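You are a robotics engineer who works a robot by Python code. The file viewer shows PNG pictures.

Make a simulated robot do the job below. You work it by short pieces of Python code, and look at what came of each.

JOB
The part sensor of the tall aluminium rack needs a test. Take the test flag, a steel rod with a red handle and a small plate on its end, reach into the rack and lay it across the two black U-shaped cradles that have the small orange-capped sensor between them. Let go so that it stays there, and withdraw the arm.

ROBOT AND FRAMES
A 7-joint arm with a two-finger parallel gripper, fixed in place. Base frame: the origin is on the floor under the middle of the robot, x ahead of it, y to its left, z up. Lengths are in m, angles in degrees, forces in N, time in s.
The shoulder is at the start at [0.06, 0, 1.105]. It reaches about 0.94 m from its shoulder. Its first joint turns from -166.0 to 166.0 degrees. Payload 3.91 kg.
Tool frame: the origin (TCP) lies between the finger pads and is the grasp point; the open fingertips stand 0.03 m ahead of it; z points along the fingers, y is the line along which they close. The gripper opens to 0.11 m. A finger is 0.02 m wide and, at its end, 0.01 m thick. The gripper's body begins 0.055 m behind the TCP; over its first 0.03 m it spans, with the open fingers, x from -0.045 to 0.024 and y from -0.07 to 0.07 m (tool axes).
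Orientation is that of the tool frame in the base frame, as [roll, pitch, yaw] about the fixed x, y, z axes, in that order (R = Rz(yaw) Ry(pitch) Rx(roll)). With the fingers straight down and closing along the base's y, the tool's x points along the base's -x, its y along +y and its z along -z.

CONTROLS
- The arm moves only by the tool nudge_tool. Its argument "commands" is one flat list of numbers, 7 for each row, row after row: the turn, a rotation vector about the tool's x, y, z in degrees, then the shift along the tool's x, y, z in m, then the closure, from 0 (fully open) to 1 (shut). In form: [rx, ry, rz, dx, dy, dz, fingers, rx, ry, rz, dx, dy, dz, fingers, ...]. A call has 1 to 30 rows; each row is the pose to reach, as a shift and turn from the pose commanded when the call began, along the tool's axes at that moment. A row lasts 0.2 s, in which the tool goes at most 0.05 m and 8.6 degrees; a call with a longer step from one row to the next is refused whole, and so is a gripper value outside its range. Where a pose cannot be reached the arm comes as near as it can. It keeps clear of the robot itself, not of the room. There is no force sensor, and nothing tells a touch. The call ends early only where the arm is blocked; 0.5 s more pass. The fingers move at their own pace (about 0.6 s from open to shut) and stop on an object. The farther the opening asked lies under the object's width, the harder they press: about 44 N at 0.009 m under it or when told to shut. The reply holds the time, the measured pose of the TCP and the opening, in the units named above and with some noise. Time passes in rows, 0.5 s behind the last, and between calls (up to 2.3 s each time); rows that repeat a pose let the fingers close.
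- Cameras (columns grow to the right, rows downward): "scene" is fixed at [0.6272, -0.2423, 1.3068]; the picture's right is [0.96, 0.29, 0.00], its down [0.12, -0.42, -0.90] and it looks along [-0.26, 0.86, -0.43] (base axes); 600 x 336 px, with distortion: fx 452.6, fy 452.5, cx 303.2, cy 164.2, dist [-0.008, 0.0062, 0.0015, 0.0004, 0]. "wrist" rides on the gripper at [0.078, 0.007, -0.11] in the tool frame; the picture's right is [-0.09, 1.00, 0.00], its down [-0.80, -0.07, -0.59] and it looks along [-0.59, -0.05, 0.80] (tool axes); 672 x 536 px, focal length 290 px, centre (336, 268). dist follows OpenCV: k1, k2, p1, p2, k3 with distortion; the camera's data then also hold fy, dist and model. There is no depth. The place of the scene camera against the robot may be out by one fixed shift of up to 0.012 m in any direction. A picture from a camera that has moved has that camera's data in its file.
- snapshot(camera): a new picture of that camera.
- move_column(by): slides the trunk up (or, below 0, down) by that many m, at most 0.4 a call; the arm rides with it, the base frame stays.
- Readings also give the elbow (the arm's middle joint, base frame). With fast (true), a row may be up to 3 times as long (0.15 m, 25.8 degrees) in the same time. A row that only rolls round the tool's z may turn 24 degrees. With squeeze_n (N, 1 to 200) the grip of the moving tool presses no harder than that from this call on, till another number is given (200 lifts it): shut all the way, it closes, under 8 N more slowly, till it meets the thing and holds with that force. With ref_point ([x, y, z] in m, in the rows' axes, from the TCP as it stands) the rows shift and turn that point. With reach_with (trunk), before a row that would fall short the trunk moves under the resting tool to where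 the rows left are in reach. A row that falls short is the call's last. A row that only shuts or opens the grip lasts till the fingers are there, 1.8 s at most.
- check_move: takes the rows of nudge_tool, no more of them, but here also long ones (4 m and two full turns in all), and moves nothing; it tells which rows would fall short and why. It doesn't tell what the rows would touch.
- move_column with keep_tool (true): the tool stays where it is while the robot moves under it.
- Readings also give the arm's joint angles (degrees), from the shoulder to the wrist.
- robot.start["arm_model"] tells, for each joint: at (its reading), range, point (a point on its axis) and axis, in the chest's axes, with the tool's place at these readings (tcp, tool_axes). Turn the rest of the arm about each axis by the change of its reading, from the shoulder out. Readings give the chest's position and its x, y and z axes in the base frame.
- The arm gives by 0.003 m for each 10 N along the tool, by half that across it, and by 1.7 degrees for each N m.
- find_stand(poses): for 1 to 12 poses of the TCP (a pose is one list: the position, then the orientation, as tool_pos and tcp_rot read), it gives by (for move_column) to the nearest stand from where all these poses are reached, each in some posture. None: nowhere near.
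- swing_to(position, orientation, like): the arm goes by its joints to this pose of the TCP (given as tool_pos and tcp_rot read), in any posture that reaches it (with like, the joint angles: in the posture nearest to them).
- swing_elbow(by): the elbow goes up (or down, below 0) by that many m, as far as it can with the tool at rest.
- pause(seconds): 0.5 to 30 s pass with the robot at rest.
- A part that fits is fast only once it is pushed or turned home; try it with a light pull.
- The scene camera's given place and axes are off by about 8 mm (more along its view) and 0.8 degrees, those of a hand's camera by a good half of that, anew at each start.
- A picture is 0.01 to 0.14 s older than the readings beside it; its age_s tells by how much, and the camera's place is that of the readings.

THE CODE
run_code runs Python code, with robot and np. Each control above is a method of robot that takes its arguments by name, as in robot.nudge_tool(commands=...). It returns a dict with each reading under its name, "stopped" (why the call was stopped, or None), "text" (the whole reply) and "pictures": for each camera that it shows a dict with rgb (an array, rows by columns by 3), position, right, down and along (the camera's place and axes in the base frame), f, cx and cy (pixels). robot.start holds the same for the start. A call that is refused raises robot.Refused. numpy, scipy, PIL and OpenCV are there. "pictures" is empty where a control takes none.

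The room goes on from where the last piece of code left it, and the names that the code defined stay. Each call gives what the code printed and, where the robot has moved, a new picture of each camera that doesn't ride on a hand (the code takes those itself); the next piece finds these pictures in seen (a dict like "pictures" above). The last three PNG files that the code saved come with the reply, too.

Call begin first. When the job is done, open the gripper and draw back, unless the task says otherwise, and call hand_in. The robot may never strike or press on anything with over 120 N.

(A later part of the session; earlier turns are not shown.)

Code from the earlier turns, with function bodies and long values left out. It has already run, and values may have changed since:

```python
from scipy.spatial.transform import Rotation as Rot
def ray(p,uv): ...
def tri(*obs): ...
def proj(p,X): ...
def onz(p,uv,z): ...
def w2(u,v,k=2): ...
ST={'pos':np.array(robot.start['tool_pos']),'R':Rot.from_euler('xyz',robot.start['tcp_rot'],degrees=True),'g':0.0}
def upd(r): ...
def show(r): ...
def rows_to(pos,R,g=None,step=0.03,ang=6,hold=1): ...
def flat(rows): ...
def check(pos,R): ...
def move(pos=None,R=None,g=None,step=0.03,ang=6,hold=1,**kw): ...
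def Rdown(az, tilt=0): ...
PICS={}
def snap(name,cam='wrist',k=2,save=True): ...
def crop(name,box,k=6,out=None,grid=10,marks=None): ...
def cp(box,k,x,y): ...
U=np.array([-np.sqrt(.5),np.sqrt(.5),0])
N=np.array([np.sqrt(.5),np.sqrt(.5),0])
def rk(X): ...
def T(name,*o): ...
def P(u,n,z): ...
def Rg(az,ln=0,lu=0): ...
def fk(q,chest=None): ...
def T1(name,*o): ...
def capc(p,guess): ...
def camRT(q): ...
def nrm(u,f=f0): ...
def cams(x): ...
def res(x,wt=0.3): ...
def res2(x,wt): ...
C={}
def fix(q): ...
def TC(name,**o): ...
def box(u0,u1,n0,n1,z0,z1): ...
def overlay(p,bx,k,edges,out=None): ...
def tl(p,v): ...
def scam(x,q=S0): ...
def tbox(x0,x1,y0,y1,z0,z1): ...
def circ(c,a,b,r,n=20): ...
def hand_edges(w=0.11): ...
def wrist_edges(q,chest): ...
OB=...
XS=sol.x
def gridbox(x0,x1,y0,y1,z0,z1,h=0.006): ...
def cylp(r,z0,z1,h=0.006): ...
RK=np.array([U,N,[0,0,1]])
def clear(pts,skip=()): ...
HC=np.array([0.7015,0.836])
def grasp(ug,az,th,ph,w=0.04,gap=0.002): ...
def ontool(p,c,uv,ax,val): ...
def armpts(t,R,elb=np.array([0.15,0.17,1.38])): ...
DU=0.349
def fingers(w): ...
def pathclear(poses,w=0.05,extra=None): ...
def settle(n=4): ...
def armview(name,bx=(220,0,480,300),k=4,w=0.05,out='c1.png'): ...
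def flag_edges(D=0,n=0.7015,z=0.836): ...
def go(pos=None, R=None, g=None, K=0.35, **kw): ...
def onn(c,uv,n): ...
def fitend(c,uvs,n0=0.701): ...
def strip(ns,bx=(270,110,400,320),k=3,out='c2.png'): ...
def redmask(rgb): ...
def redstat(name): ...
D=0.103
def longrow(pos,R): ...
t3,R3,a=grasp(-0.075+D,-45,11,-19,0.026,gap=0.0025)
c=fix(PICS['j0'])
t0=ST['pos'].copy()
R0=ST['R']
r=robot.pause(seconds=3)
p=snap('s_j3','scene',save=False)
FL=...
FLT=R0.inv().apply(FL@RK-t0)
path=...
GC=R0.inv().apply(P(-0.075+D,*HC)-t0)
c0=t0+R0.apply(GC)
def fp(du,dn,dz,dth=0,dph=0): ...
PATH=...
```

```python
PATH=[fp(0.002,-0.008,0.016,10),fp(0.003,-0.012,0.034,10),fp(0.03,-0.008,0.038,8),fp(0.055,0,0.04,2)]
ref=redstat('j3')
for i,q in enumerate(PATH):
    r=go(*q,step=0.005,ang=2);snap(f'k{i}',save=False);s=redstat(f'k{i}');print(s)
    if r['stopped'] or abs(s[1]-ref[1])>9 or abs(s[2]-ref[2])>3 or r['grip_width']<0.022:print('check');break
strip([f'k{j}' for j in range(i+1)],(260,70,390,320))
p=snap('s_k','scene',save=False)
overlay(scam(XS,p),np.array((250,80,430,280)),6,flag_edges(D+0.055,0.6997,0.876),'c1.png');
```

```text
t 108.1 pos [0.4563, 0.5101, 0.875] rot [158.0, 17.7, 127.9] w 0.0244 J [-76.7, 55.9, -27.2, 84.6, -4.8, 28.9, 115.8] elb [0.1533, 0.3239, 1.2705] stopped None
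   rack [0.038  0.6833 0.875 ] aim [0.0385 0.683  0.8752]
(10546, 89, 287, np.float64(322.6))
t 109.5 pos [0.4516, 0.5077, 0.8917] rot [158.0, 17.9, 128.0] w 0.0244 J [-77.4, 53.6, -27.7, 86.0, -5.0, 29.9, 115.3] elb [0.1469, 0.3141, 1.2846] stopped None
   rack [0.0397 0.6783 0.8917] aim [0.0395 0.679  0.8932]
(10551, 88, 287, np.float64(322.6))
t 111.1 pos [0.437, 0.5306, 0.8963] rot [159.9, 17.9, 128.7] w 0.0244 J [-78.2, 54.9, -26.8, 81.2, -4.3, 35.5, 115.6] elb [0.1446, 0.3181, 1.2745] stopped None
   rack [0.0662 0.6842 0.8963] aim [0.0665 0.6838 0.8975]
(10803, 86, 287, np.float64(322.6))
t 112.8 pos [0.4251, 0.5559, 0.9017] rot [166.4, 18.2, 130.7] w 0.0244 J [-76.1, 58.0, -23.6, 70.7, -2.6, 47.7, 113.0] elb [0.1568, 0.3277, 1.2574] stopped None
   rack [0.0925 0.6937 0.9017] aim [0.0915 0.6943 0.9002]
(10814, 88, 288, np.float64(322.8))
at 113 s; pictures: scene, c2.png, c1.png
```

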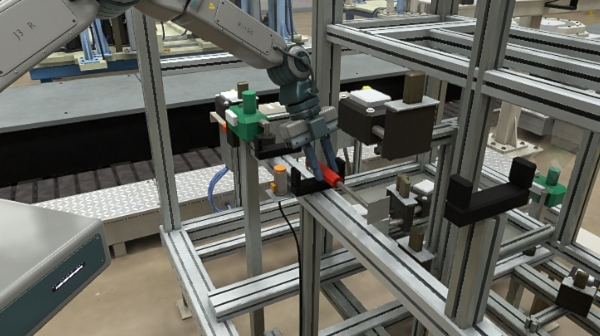

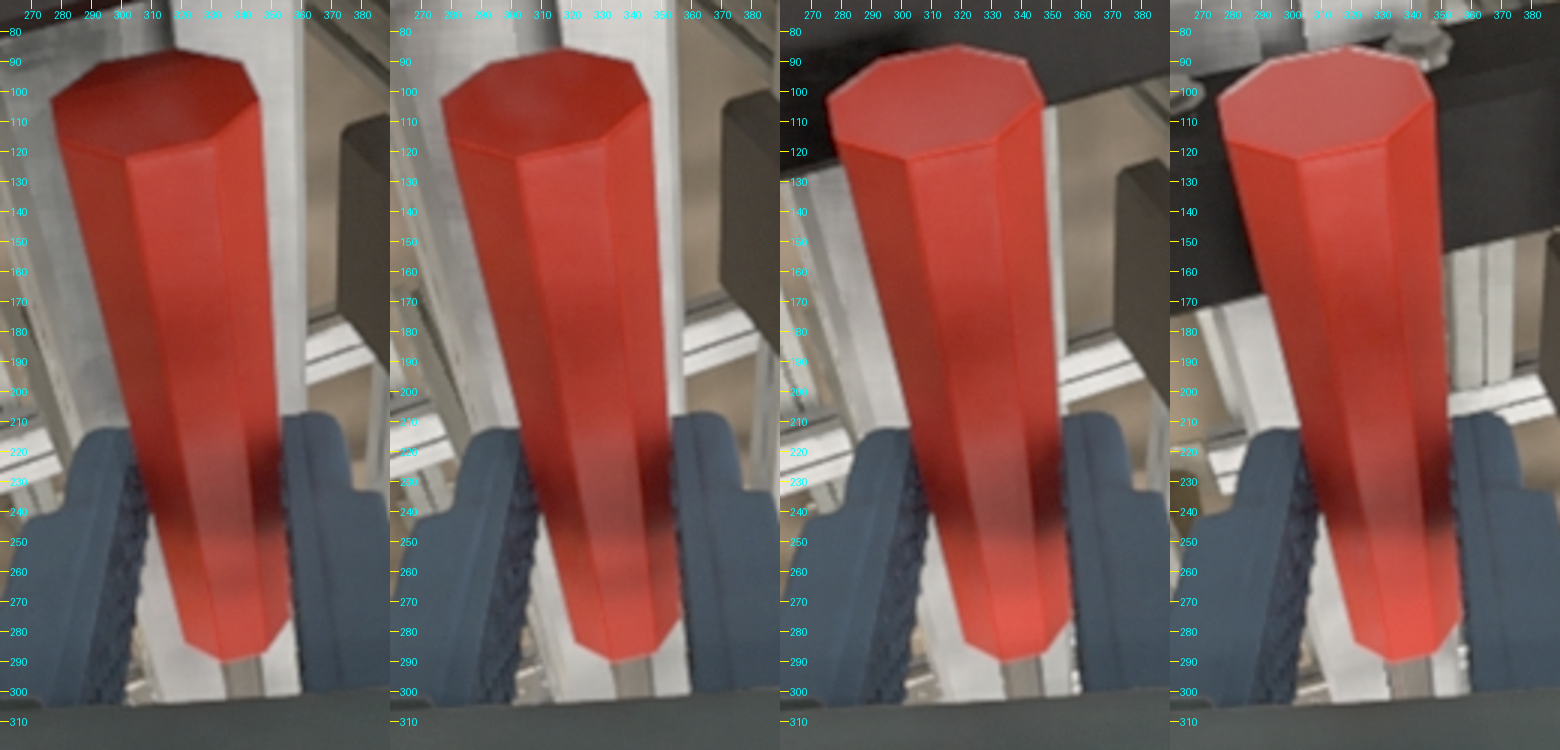

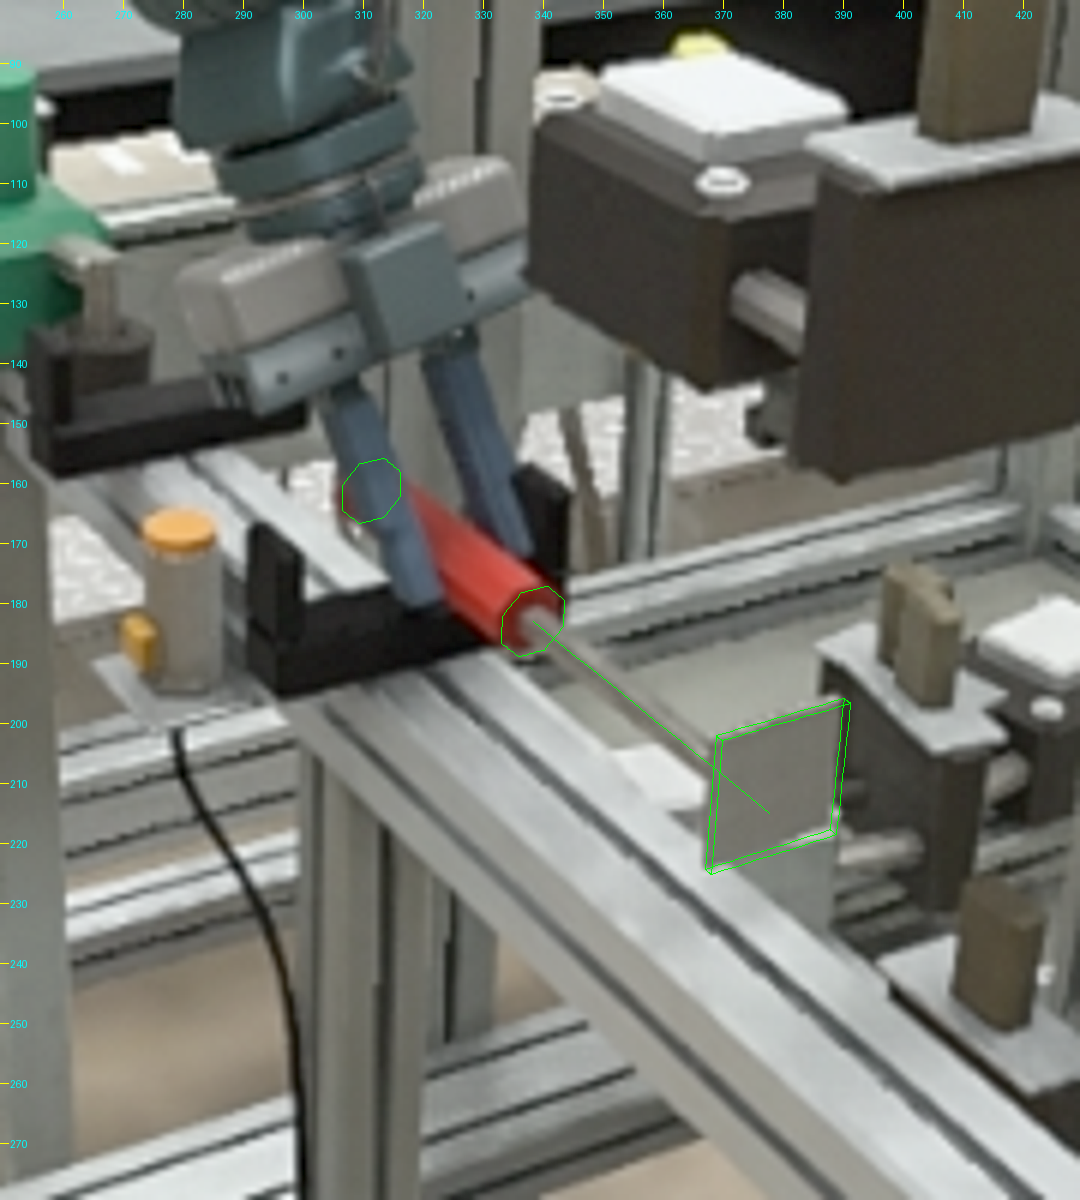

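```python
PATH=[fp(0.10,0,0.04,0),fp(0.15,-0.003,0.04),fp(0.20,-0.012,0.04),fp(0.235,-0.016,0.04)]
for i,q in enumerate(PATH):
    r=go(*q,step=0.007,ang=2);snap(f'l{i}',save=False);s=redstat(f'l{i}');print(s)
    if r['stopped'] or abs(s[1]-ref[1])>9 or abs(s[2]-ref[2])>3 or r['grip_width']<0.022 or np.linalg.norm(np.array(r['tool_pos'])-q[0])>0.005:print('check');break
snap('l_w')
p=snap('s_l','scene',save=False)
overlay(scam(XS,p),np.array((210,50,390,230)),7,flag_edges(D+0.235,0.6997-0.016,0.876),'c1.png');
```

```text
t 114.7 pos [0.3943, 0.585, 0.8997] rot [168.2, 18.4, 131.1] w 0.0244 J [-78.2, 61.1, -23.0, 63.7, -2.0, 54.2, 115.2] elb [0.1427, 0.3401, 1.237] stopped None
   rack [0.1348 0.6925 0.8997] aim [0.1365 0.6952 0.9004]
(10700, 89, 287, np.float64(322.9))
t 116.9 pos [0.358, 0.6214, 0.9002] rot [168.2, 18.4, 131.1] w 0.0244 J [-80.8, 64.4, -22.7, 56.2, -1.6, 59.7, 118.6] elb [0.1315, 0.3532, 1.2187] stopped None
   rack [0.1863 0.6925 0.9002] aim [0.1865 0.6922 0.9004]
(10532, 89, 288, np.float64(322.8))
t 119.6 pos [0.3168, 0.6512, 0.901] rot [168.9, 18.5, 131.4] w 0.0244 J [-83.2, 68.0, -22.2, 48.1, -1.1, 66.1, 121.6] elb [0.117, 0.3637, 1.1949] stopped None
   rack [0.2365 0.6845 0.901 ] aim [0.2365 0.6832 0.9004]
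(10658, 89, 288, np.float64(322.8))
t 121.4 pos [0.2892, 0.6727, 0.9007] rot [168.8, 18.7, 131.3] w 0.0244 J [-84.5, 71.4, -22.0, 40.5, -0.9, 70.9, 124.0] elb [0.1105, 0.3681, 1.1739] stopped None
   rack [0.2712 0.6802 0.9007] aim [0.2715 0.6792 0.9004]
(10802, 88, 288, np.float64(322.7))
at 121 s; pictures: scene, l_w.png, c1.png
```

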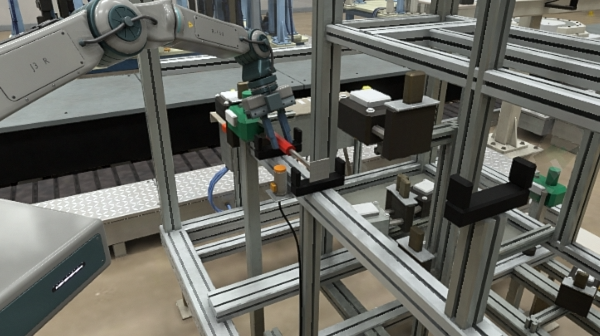

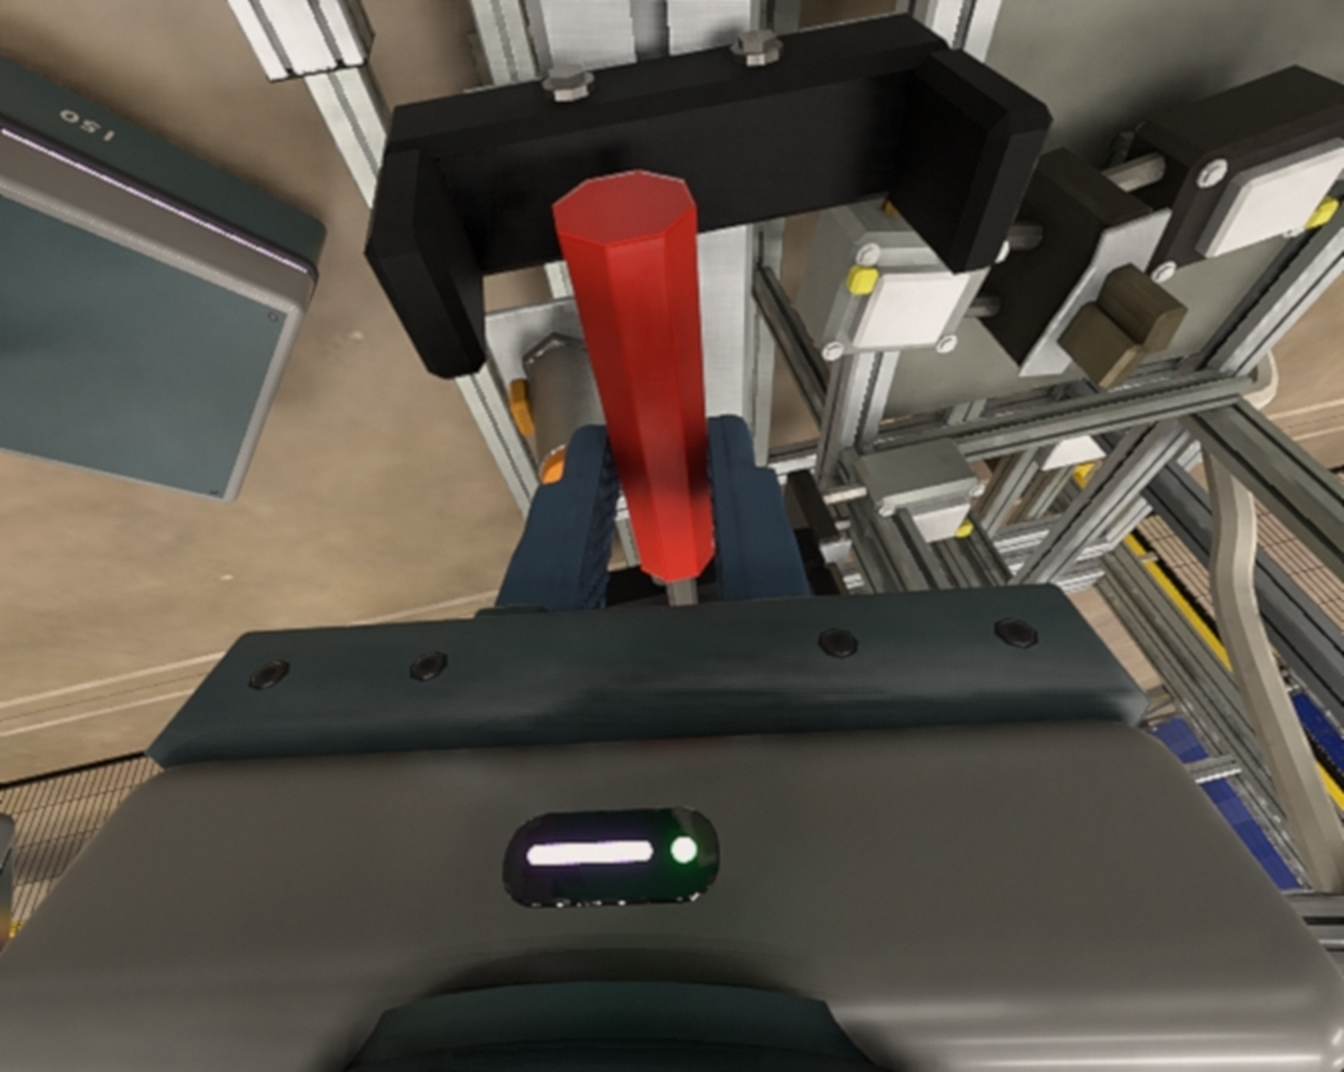

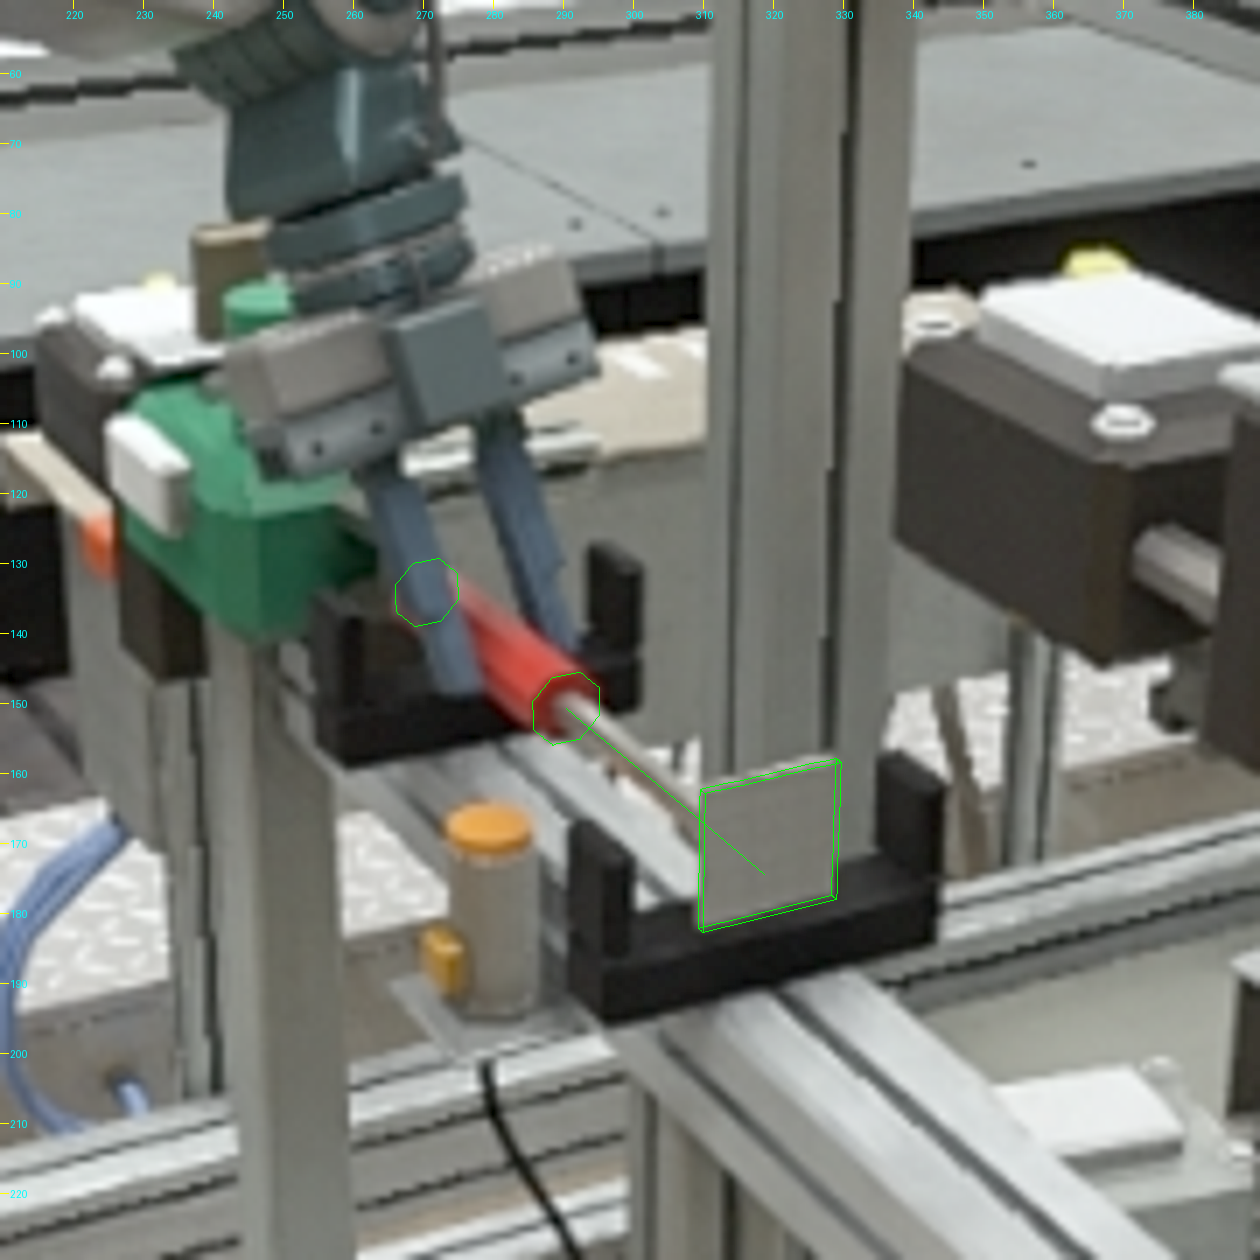

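```python
cl=fix(PICS['l_w']);C['lw']=cl;C['l2']=fix(PICS['l2']);C['l1']=fix(PICS['l1'])
E2_=box(.307,.333,.641,.760,.824,.849)+box(.307,.333,.641,.653,.849,.882)+box(.307,.333,.748,.760,.849,.882)
overlay(cl,np.array((170,0,540,300)),4,E2_+flag_edges(0.1045+0.235,0.6997-0.016,0.876),'c1.png')
overlay(C['b4'],np.array((330,20,672,170)),4,E2_+box(.107,.133,.641,.760,.824,.849)+box(.107,.133,.641,.653,.849,.882),'c2.png')
overlay(C['b3'],np.array((500,0,672,150)),6,box(.107,.133,.641,.760,.824,.849)+box(.107,.133,.748,.760,.849,.882)+box(.107,.133,.641,.653,.849,.882),'c3.png');
```

```text
at 121 s; pictures: c1.png, c2.png, c3.png
```

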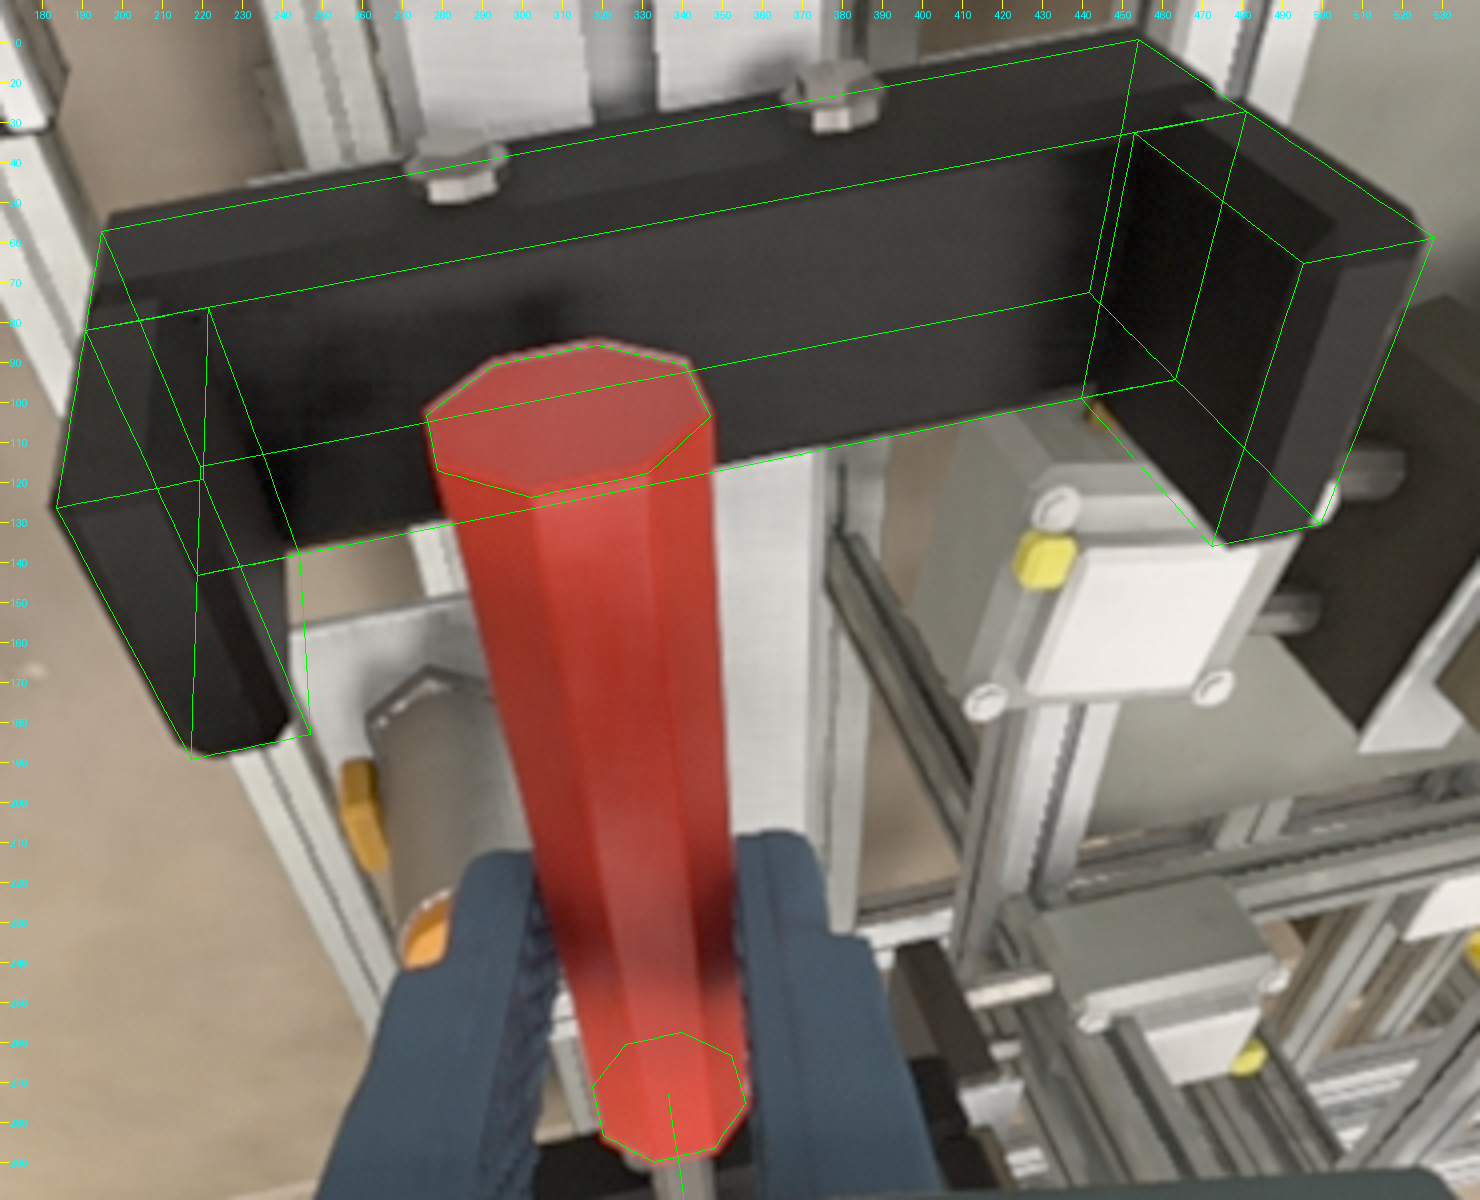

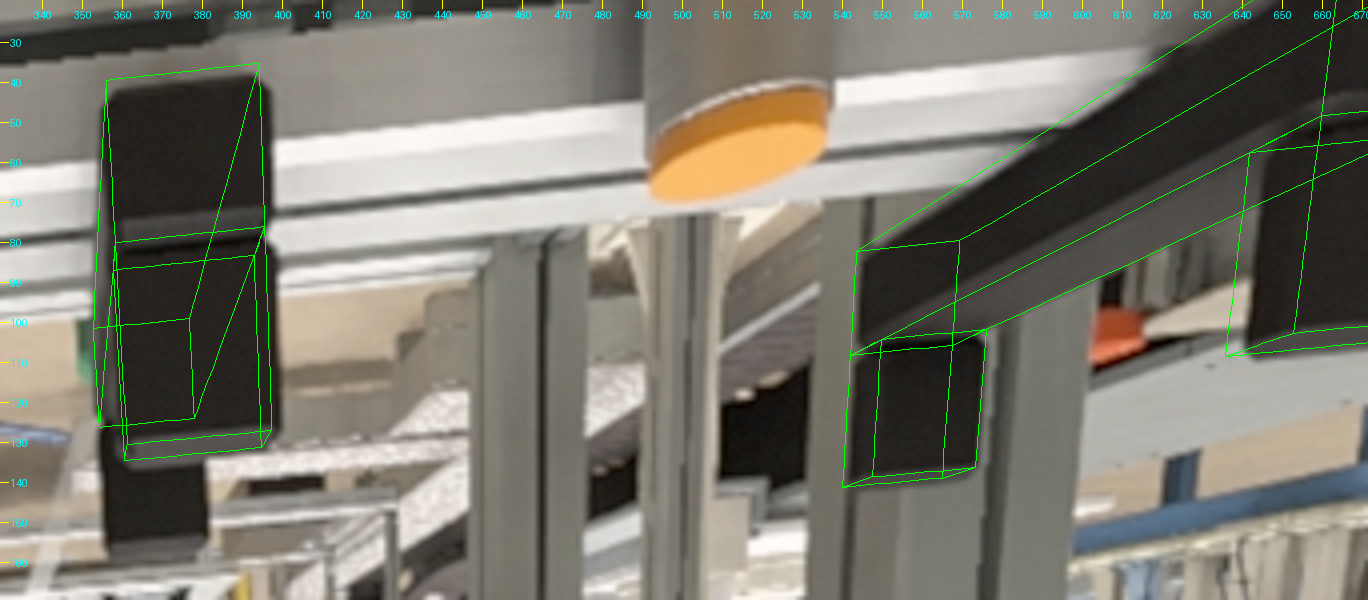

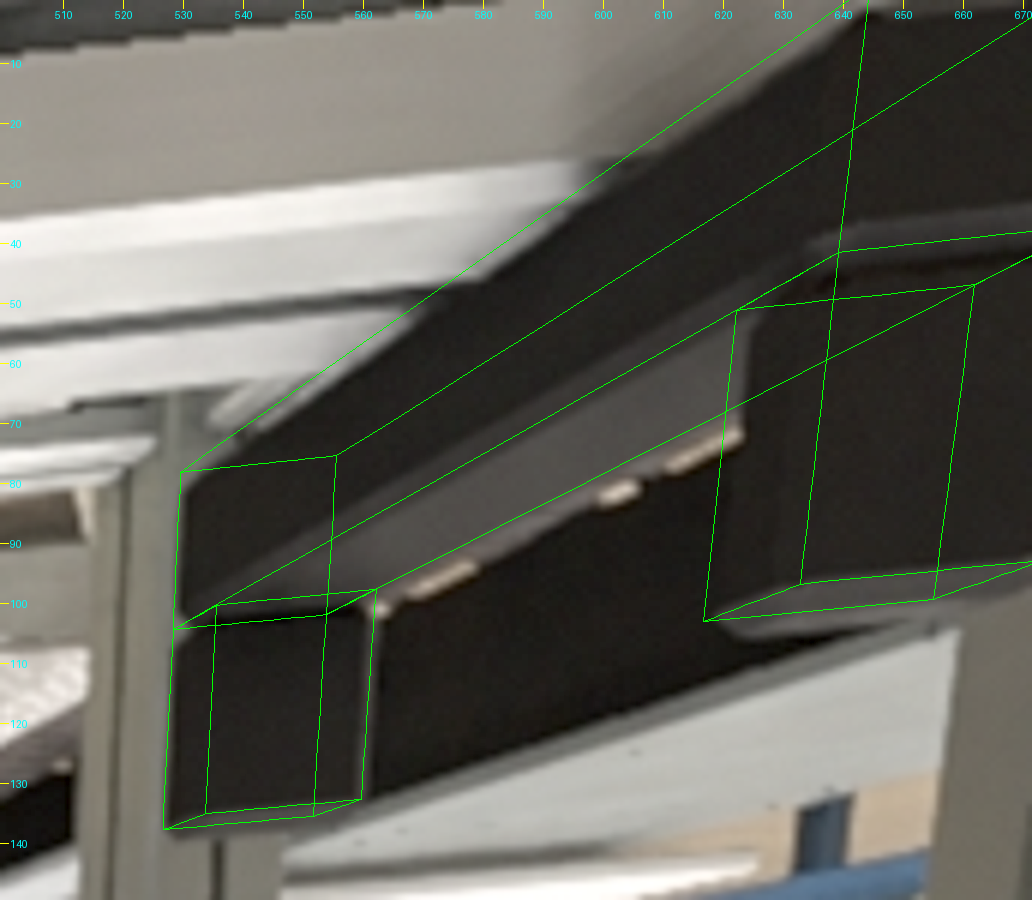

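```python
OB['nb']=(.107,.134,.64,.761,.824,.8495);OB['fb']=(.307,.335,.64,.761,.824,.8495);OB['ff']=(.307,.335,.64,.652,.849,.882);OB['nf']=(.107,.134,.64,.652,.849,.882)
q1_=fp(0.246,-0.017,0.036,0,1.7);q2_=fp(0.246,-0.017,0.0285,0,1.7);q3_=fp(0.246,-0.017,0.024,0,1.7)
pathclear([(ST['pos'],ST['R']),q1_,q2_,q3_],w=0.04,extra=FLT)
go(*q1_,step=0.004,ang=1);go(*q2_,step=0.003);snap('m0',save=False);print(redstat('m0'))
def flagE(t,R):
    return [tuple(t+R.apply(R0.inv().apply(X-t0)) for X in e) for e in flag_edges(0.1045,0.6997,0.836)]
c=fix(PICS['m0']);overlay(c,np.array((170,30,540,310)),4,E2_,'c2.png')
p=snap('s_m0','scene',save=False)
overlay(scam(XS,p),np.array((240,100,360,210)),10,flagE(ST['pos'],ST['R'])[-13:],'c1.png')
for e in (flagE(ST['pos'],ST['R'])[-1],):print(rk(e[0]),rk(e[1]))
```

```text
to [0.2818 0.6782 0.8966] body (0.0381, 'gtop') fingers (0.0142, 'ff') load (0.0101, 'nb')
  to [0.2818 0.6782 0.8891] body (0.0326, 'gtop') fingers (0.0121, 'ff') load (0.004, 'fb')
  to [0.2818 0.6782 0.8846] body (0.0297, 'gtop') fingers (0.0108, 'ff') load (-0.0005, 'fb')
t 122.4 pos [0.2787, 0.6797, 0.8955] rot [168.5, 17.1, 131.2] w 0.0244 J [-84.8, 71.6, -21.5, 40.3, -0.2, 70.0, 124.8] elb [0.1083, 0.3683, 1.1709] stopped None
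   rack [0.2835 0.6777 0.8955] aim [0.2818 0.6782 0.8966]
t 123.5 pos [0.2816, 0.6776, 0.8888] rot [168.5, 17.1, 131.2] w 0.0244 J [-84.7, 72.1, -21.4, 40.5, -0.1, 69.3, 124.9] elb [0.1086, 0.3729, 1.169] stopped None
   rack [0.28   0.6783 0.8888] aim [0.2818 0.6782 0.8891]
(10792, 89, 288, np.float64(322.8))
[0.0999 0.6827 0.8596] [0.2298 0.6827 0.8632]
at 124 s; pictures: scene, c2.png, c1.png
```

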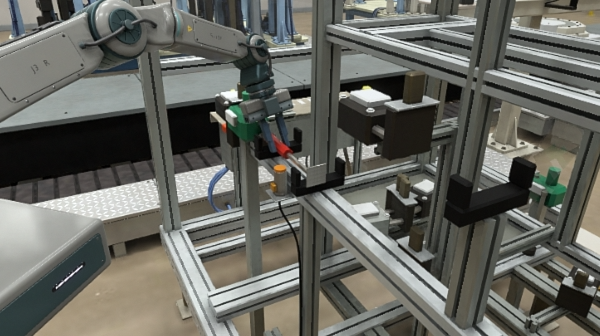

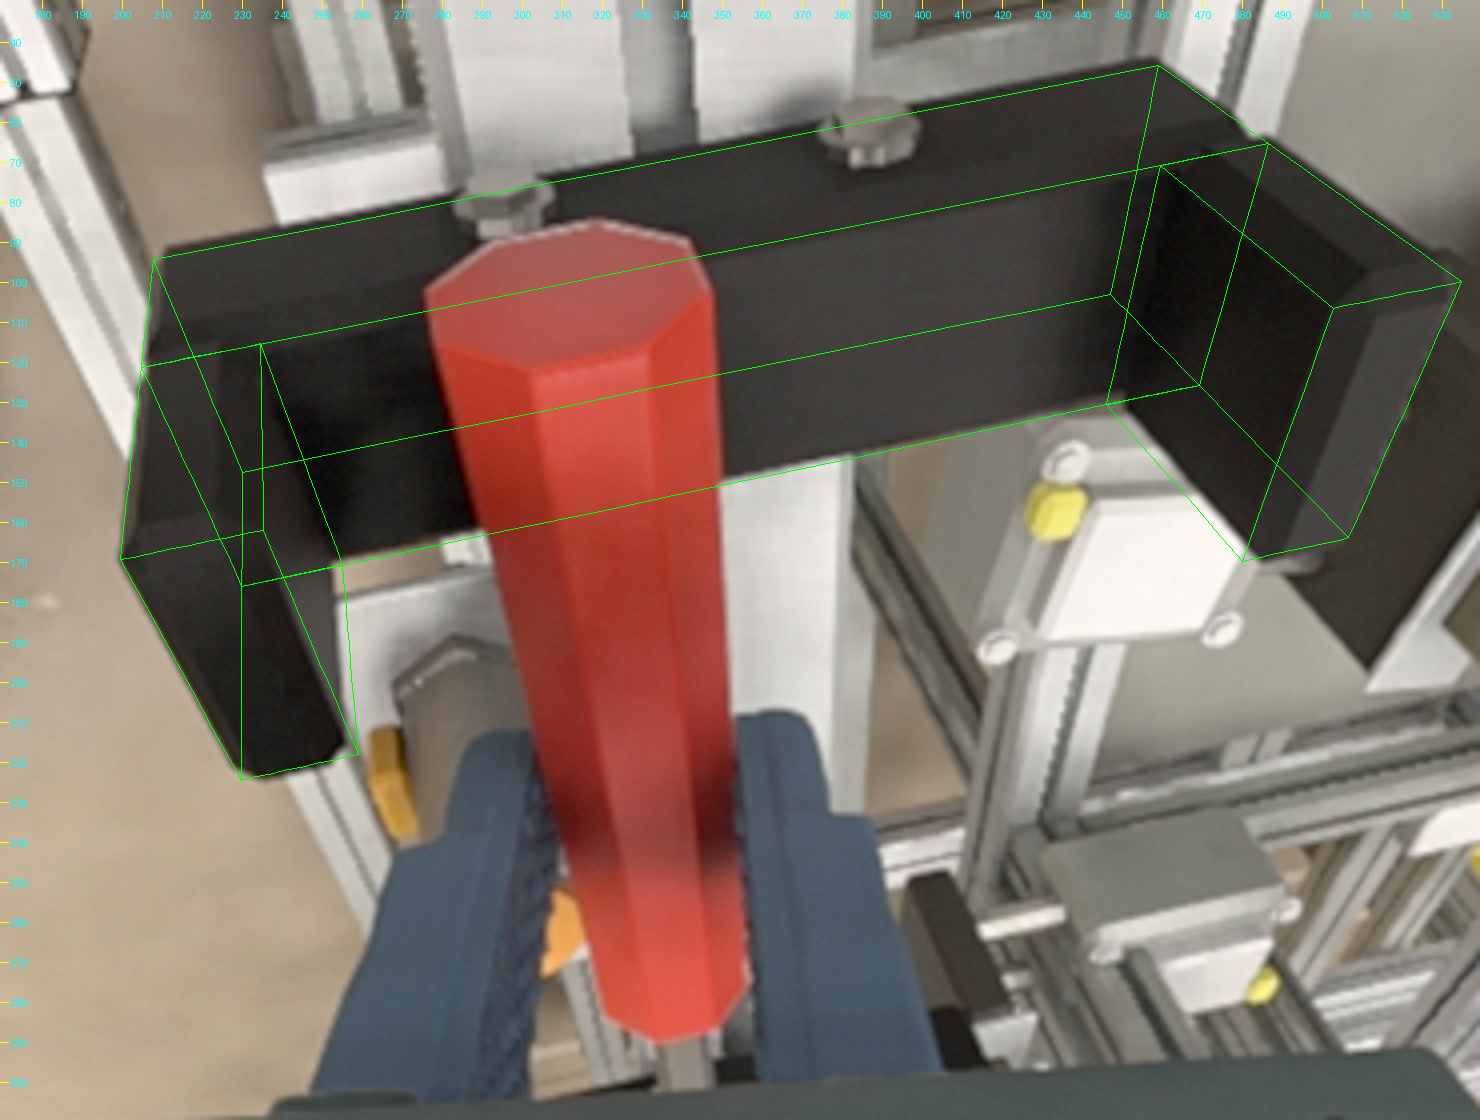

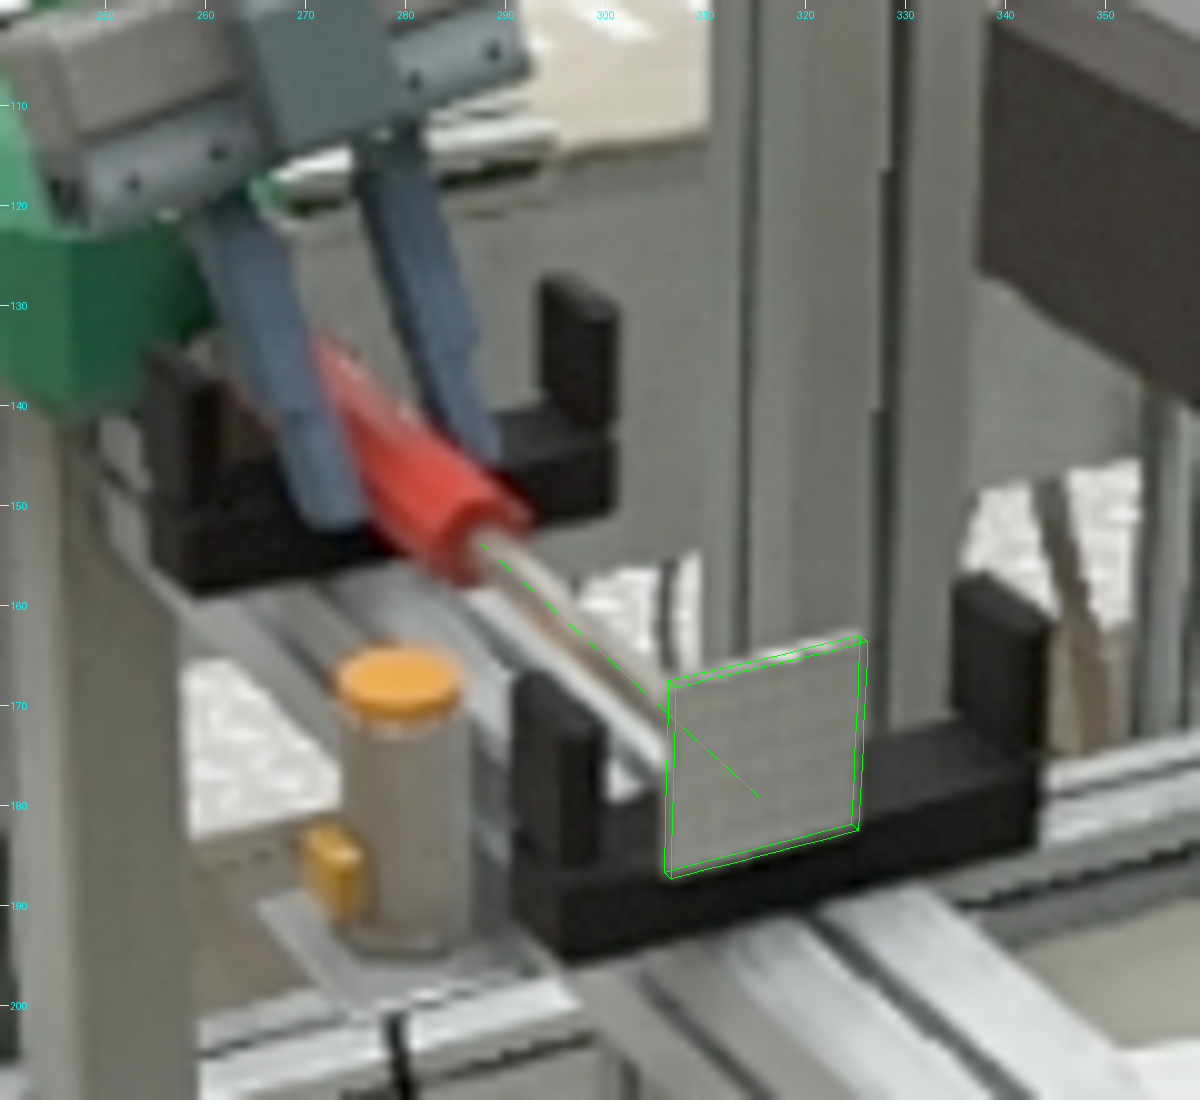

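```python
go(*q3_,step=0.0015);snap('m1',save=False);snap('s_m1','scene',save=False);print(redstat('m1'))
go(g=0.73,hold=4);snap('m2',save=False)
go(g=0.64,hold=3);snap('m3',save=False);snap('s_m3','scene',save=False)
strip(['m0','m1','m2','m3'],(260,70,390,320))
strip(['s_m1','s_m3'],(240,100,360,210),7,'c1.png')
```

```text
t 124.5 pos [0.2806, 0.6788, 0.8848] rot [168.2, 16.6, 131.1] w 0.0244 J [-84.7, 72.2, -21.3, 40.9, 0.0, 68.3, 125.0] elb [0.1079, 0.3711, 1.1681] stopped None
   rack [0.2816 0.6784 0.8848] aim [0.2818 0.6782 0.8846]
(10770, 89, 288, np.float64(322.8))
t 125.9 pos [0.28, 0.6788, 0.8864] rot [168.8, 16.4, 131.3] w 0.0294 J [-84.4, 72.5, -21.0, 40.1, 0.3, 69.1, 124.7] elb [0.1107, 0.3714, 1.1638] stopped None
   rack [0.282  0.678  0.8864] aim [0.2817 0.6782 0.8847]
t 127.1 pos [0.2816, 0.6773, 0.8855] rot [168.4, 16.7, 131.1] w 0.0393 J [-84.7, 72.2, -21.3, 41.0, 0.0, 68.4, 125.0] elb [0.108, 0.37, 1.17] stopped None
   rack [0.2798 0.678  0.8855] aim [0.2818 0.6781 0.8853]
at 127 s; pictures: scene, c2.png, c1.png
```

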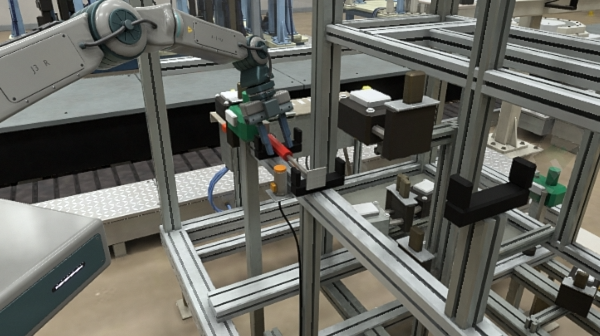

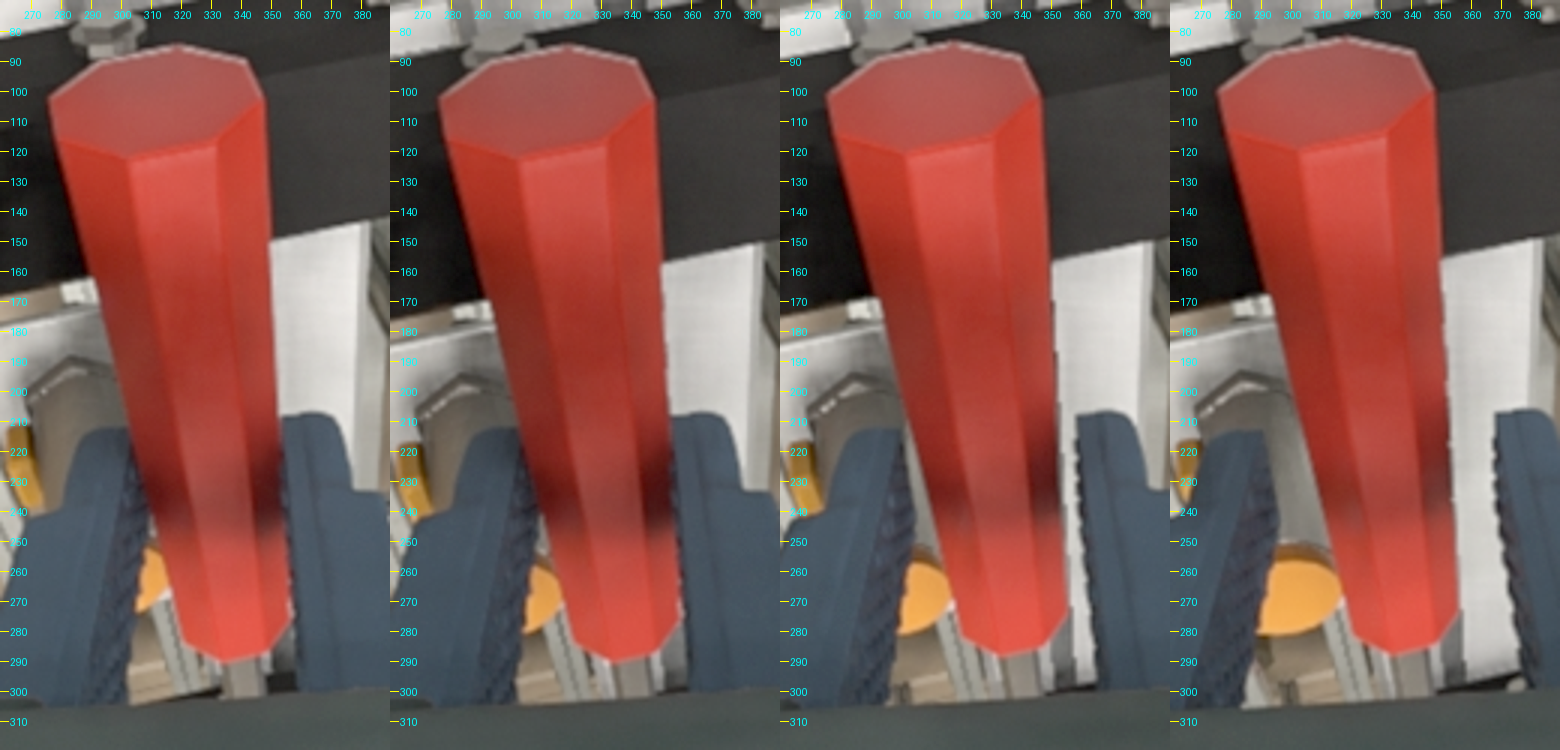

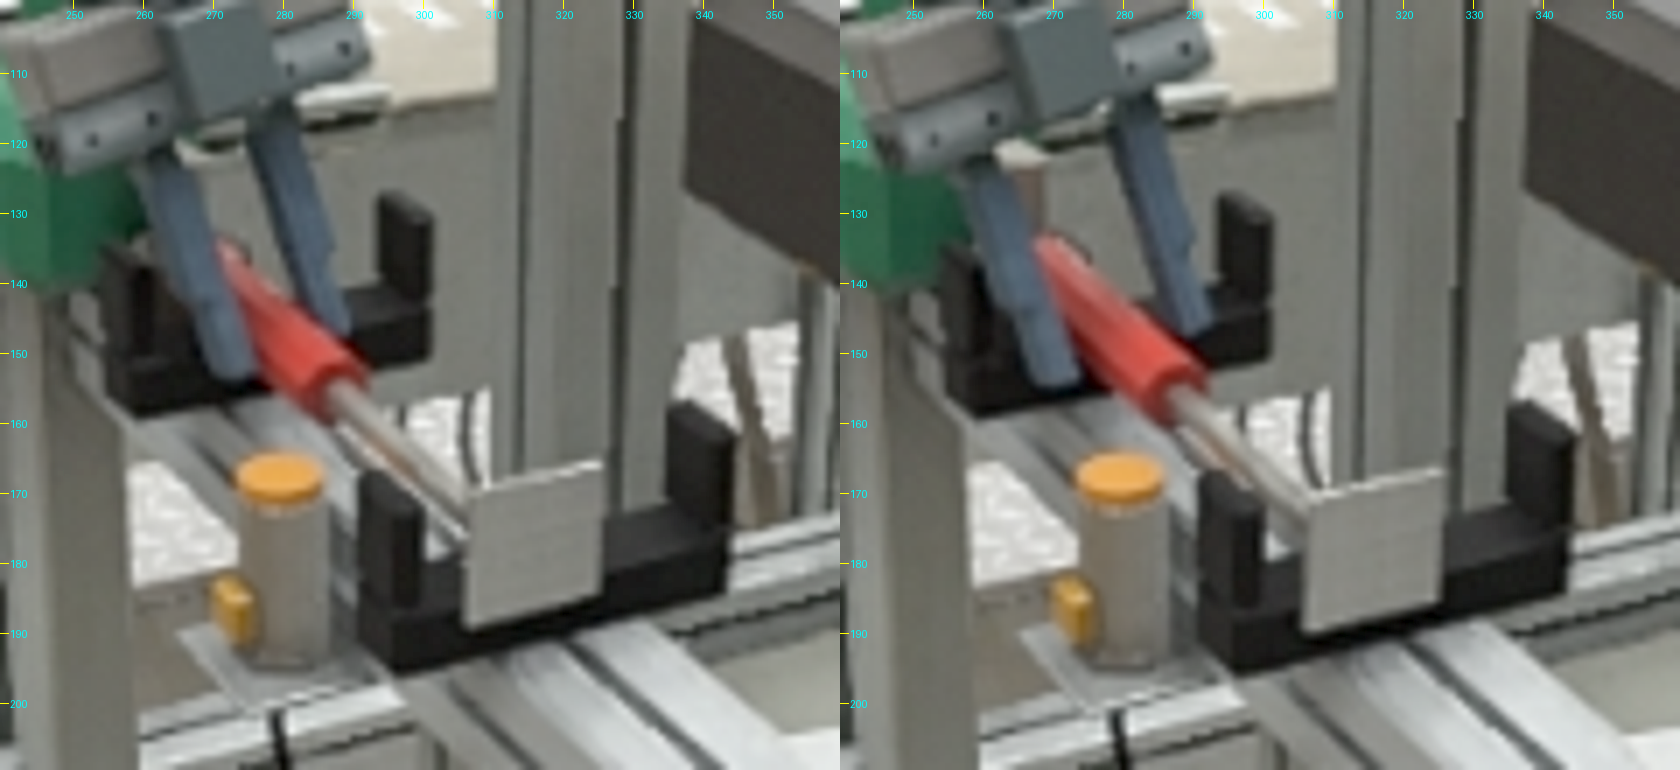

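```python
ta,Ra=ST['pos'].copy(),ST['R']
w1=ta+P(0,-0.006,0.035);w2_=ta+P(-0.02,-0.02,0.08);w3=P(0.22,0.55,1.0);w4=P(0.21,0.52,0.98)
pathclear([(ta,Ra),(w1,Ra),(w2_,Ra),(w3,Ra),(w3,Rg(0,15)),(w4,Rdown(45,28))],w=0.04)
go(w1,Ra,step=0.007,hold=0);go(w2_,Ra,step=0.012,hold=0);go(w3,Ra,step=0.02)
go(w3,Rg(0,15),g=0.0);go(w4,Rdown(45,28))
c=fix(snap('n0'))
crop(c,(160,60,520,260),4,'c1.png');
```

```text
to [0.2811 0.6721 0.9204] body (0.0311, 'gtop') fingers (0.0115, 'ff') load (9,)
  to [0.2611 0.6581 0.9654] body (0.0585, 'gtop') fingers (0.0243, 'ff') load (9,)
  to [0.22 0.55 1.  ] body (0.1083, 'gtop') fingers (0.0649, 'ff') load (9,)
  to [0.22 0.55 1.  ] body (0.1851, 'ff') fingers (0.1289, 'ff') load (9,)
  to [0.21 0.52 0.98] body (0.1944, 'block') fingers (0.1294, 'ff') load (9,)
t 128.7 pos [0.275, 0.6738, 0.9206] rot [168.3, 16.7, 131.2] w 0.0393 J [-85.5, 68.1, -21.5, 43.7, -0.3, 69.7, 124.4] elb [0.1014, 0.3621, 1.1936] stopped None
   rack [0.282  0.6709 0.9206] aim [0.2811 0.6721 0.9204]
t 130.2 pos [0.281, 0.6498, 0.9663] rot [168.4, 16.7, 131.2] w 0.0393 J [-86.5, 60.0, -22.2, 53.2, -1.1, 68.0, 122.7] elb [0.0931, 0.3424, 1.2453] stopped None
   rack [0.2608 0.6582 0.9663] aim [0.2611 0.6581 0.9654]
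t 132.2 pos [0.2336, 0.5449, 0.9996] rot [168.8, 16.4, 131.2] w 0.0393 J [-96.0, 40.1, -25.2, 87.2, -4.6, 55.4, 126.0] elb [0.0457, 0.2727, 1.3537] stopped None
   rack [0.2201 0.5505 0.9996] aim [0.22 0.55 1.  ]
t 135.3 pos [0.2337, 0.5454, 0.9996] rot [169.4, 10.4, 179.3] w 0.1098 J [-80.1, 31.7, -7.0, 97.6, -5.7, 38.1, 78.5] elb [0.1029, 0.2263, 1.3841] stopped None
   rack [0.2204 0.5509 0.9996] aim [0.22 0.55 1.  ]
t 137.4 pos [0.2195, 0.5167, 0.9802] rot [179.7, 27.8, -134.9] w 0.1098 J [-87.7, 27.2, -11.4, 113.7, -31.5, 18.4, 61.6] elb [0.0755, 0.2043, 1.4056] stopped None
   rack [0.2102 0.5206 0.9802] aim [0.21 0.52 0.98]
at 137 s; pictures: scene, n0.png, c1.png
```

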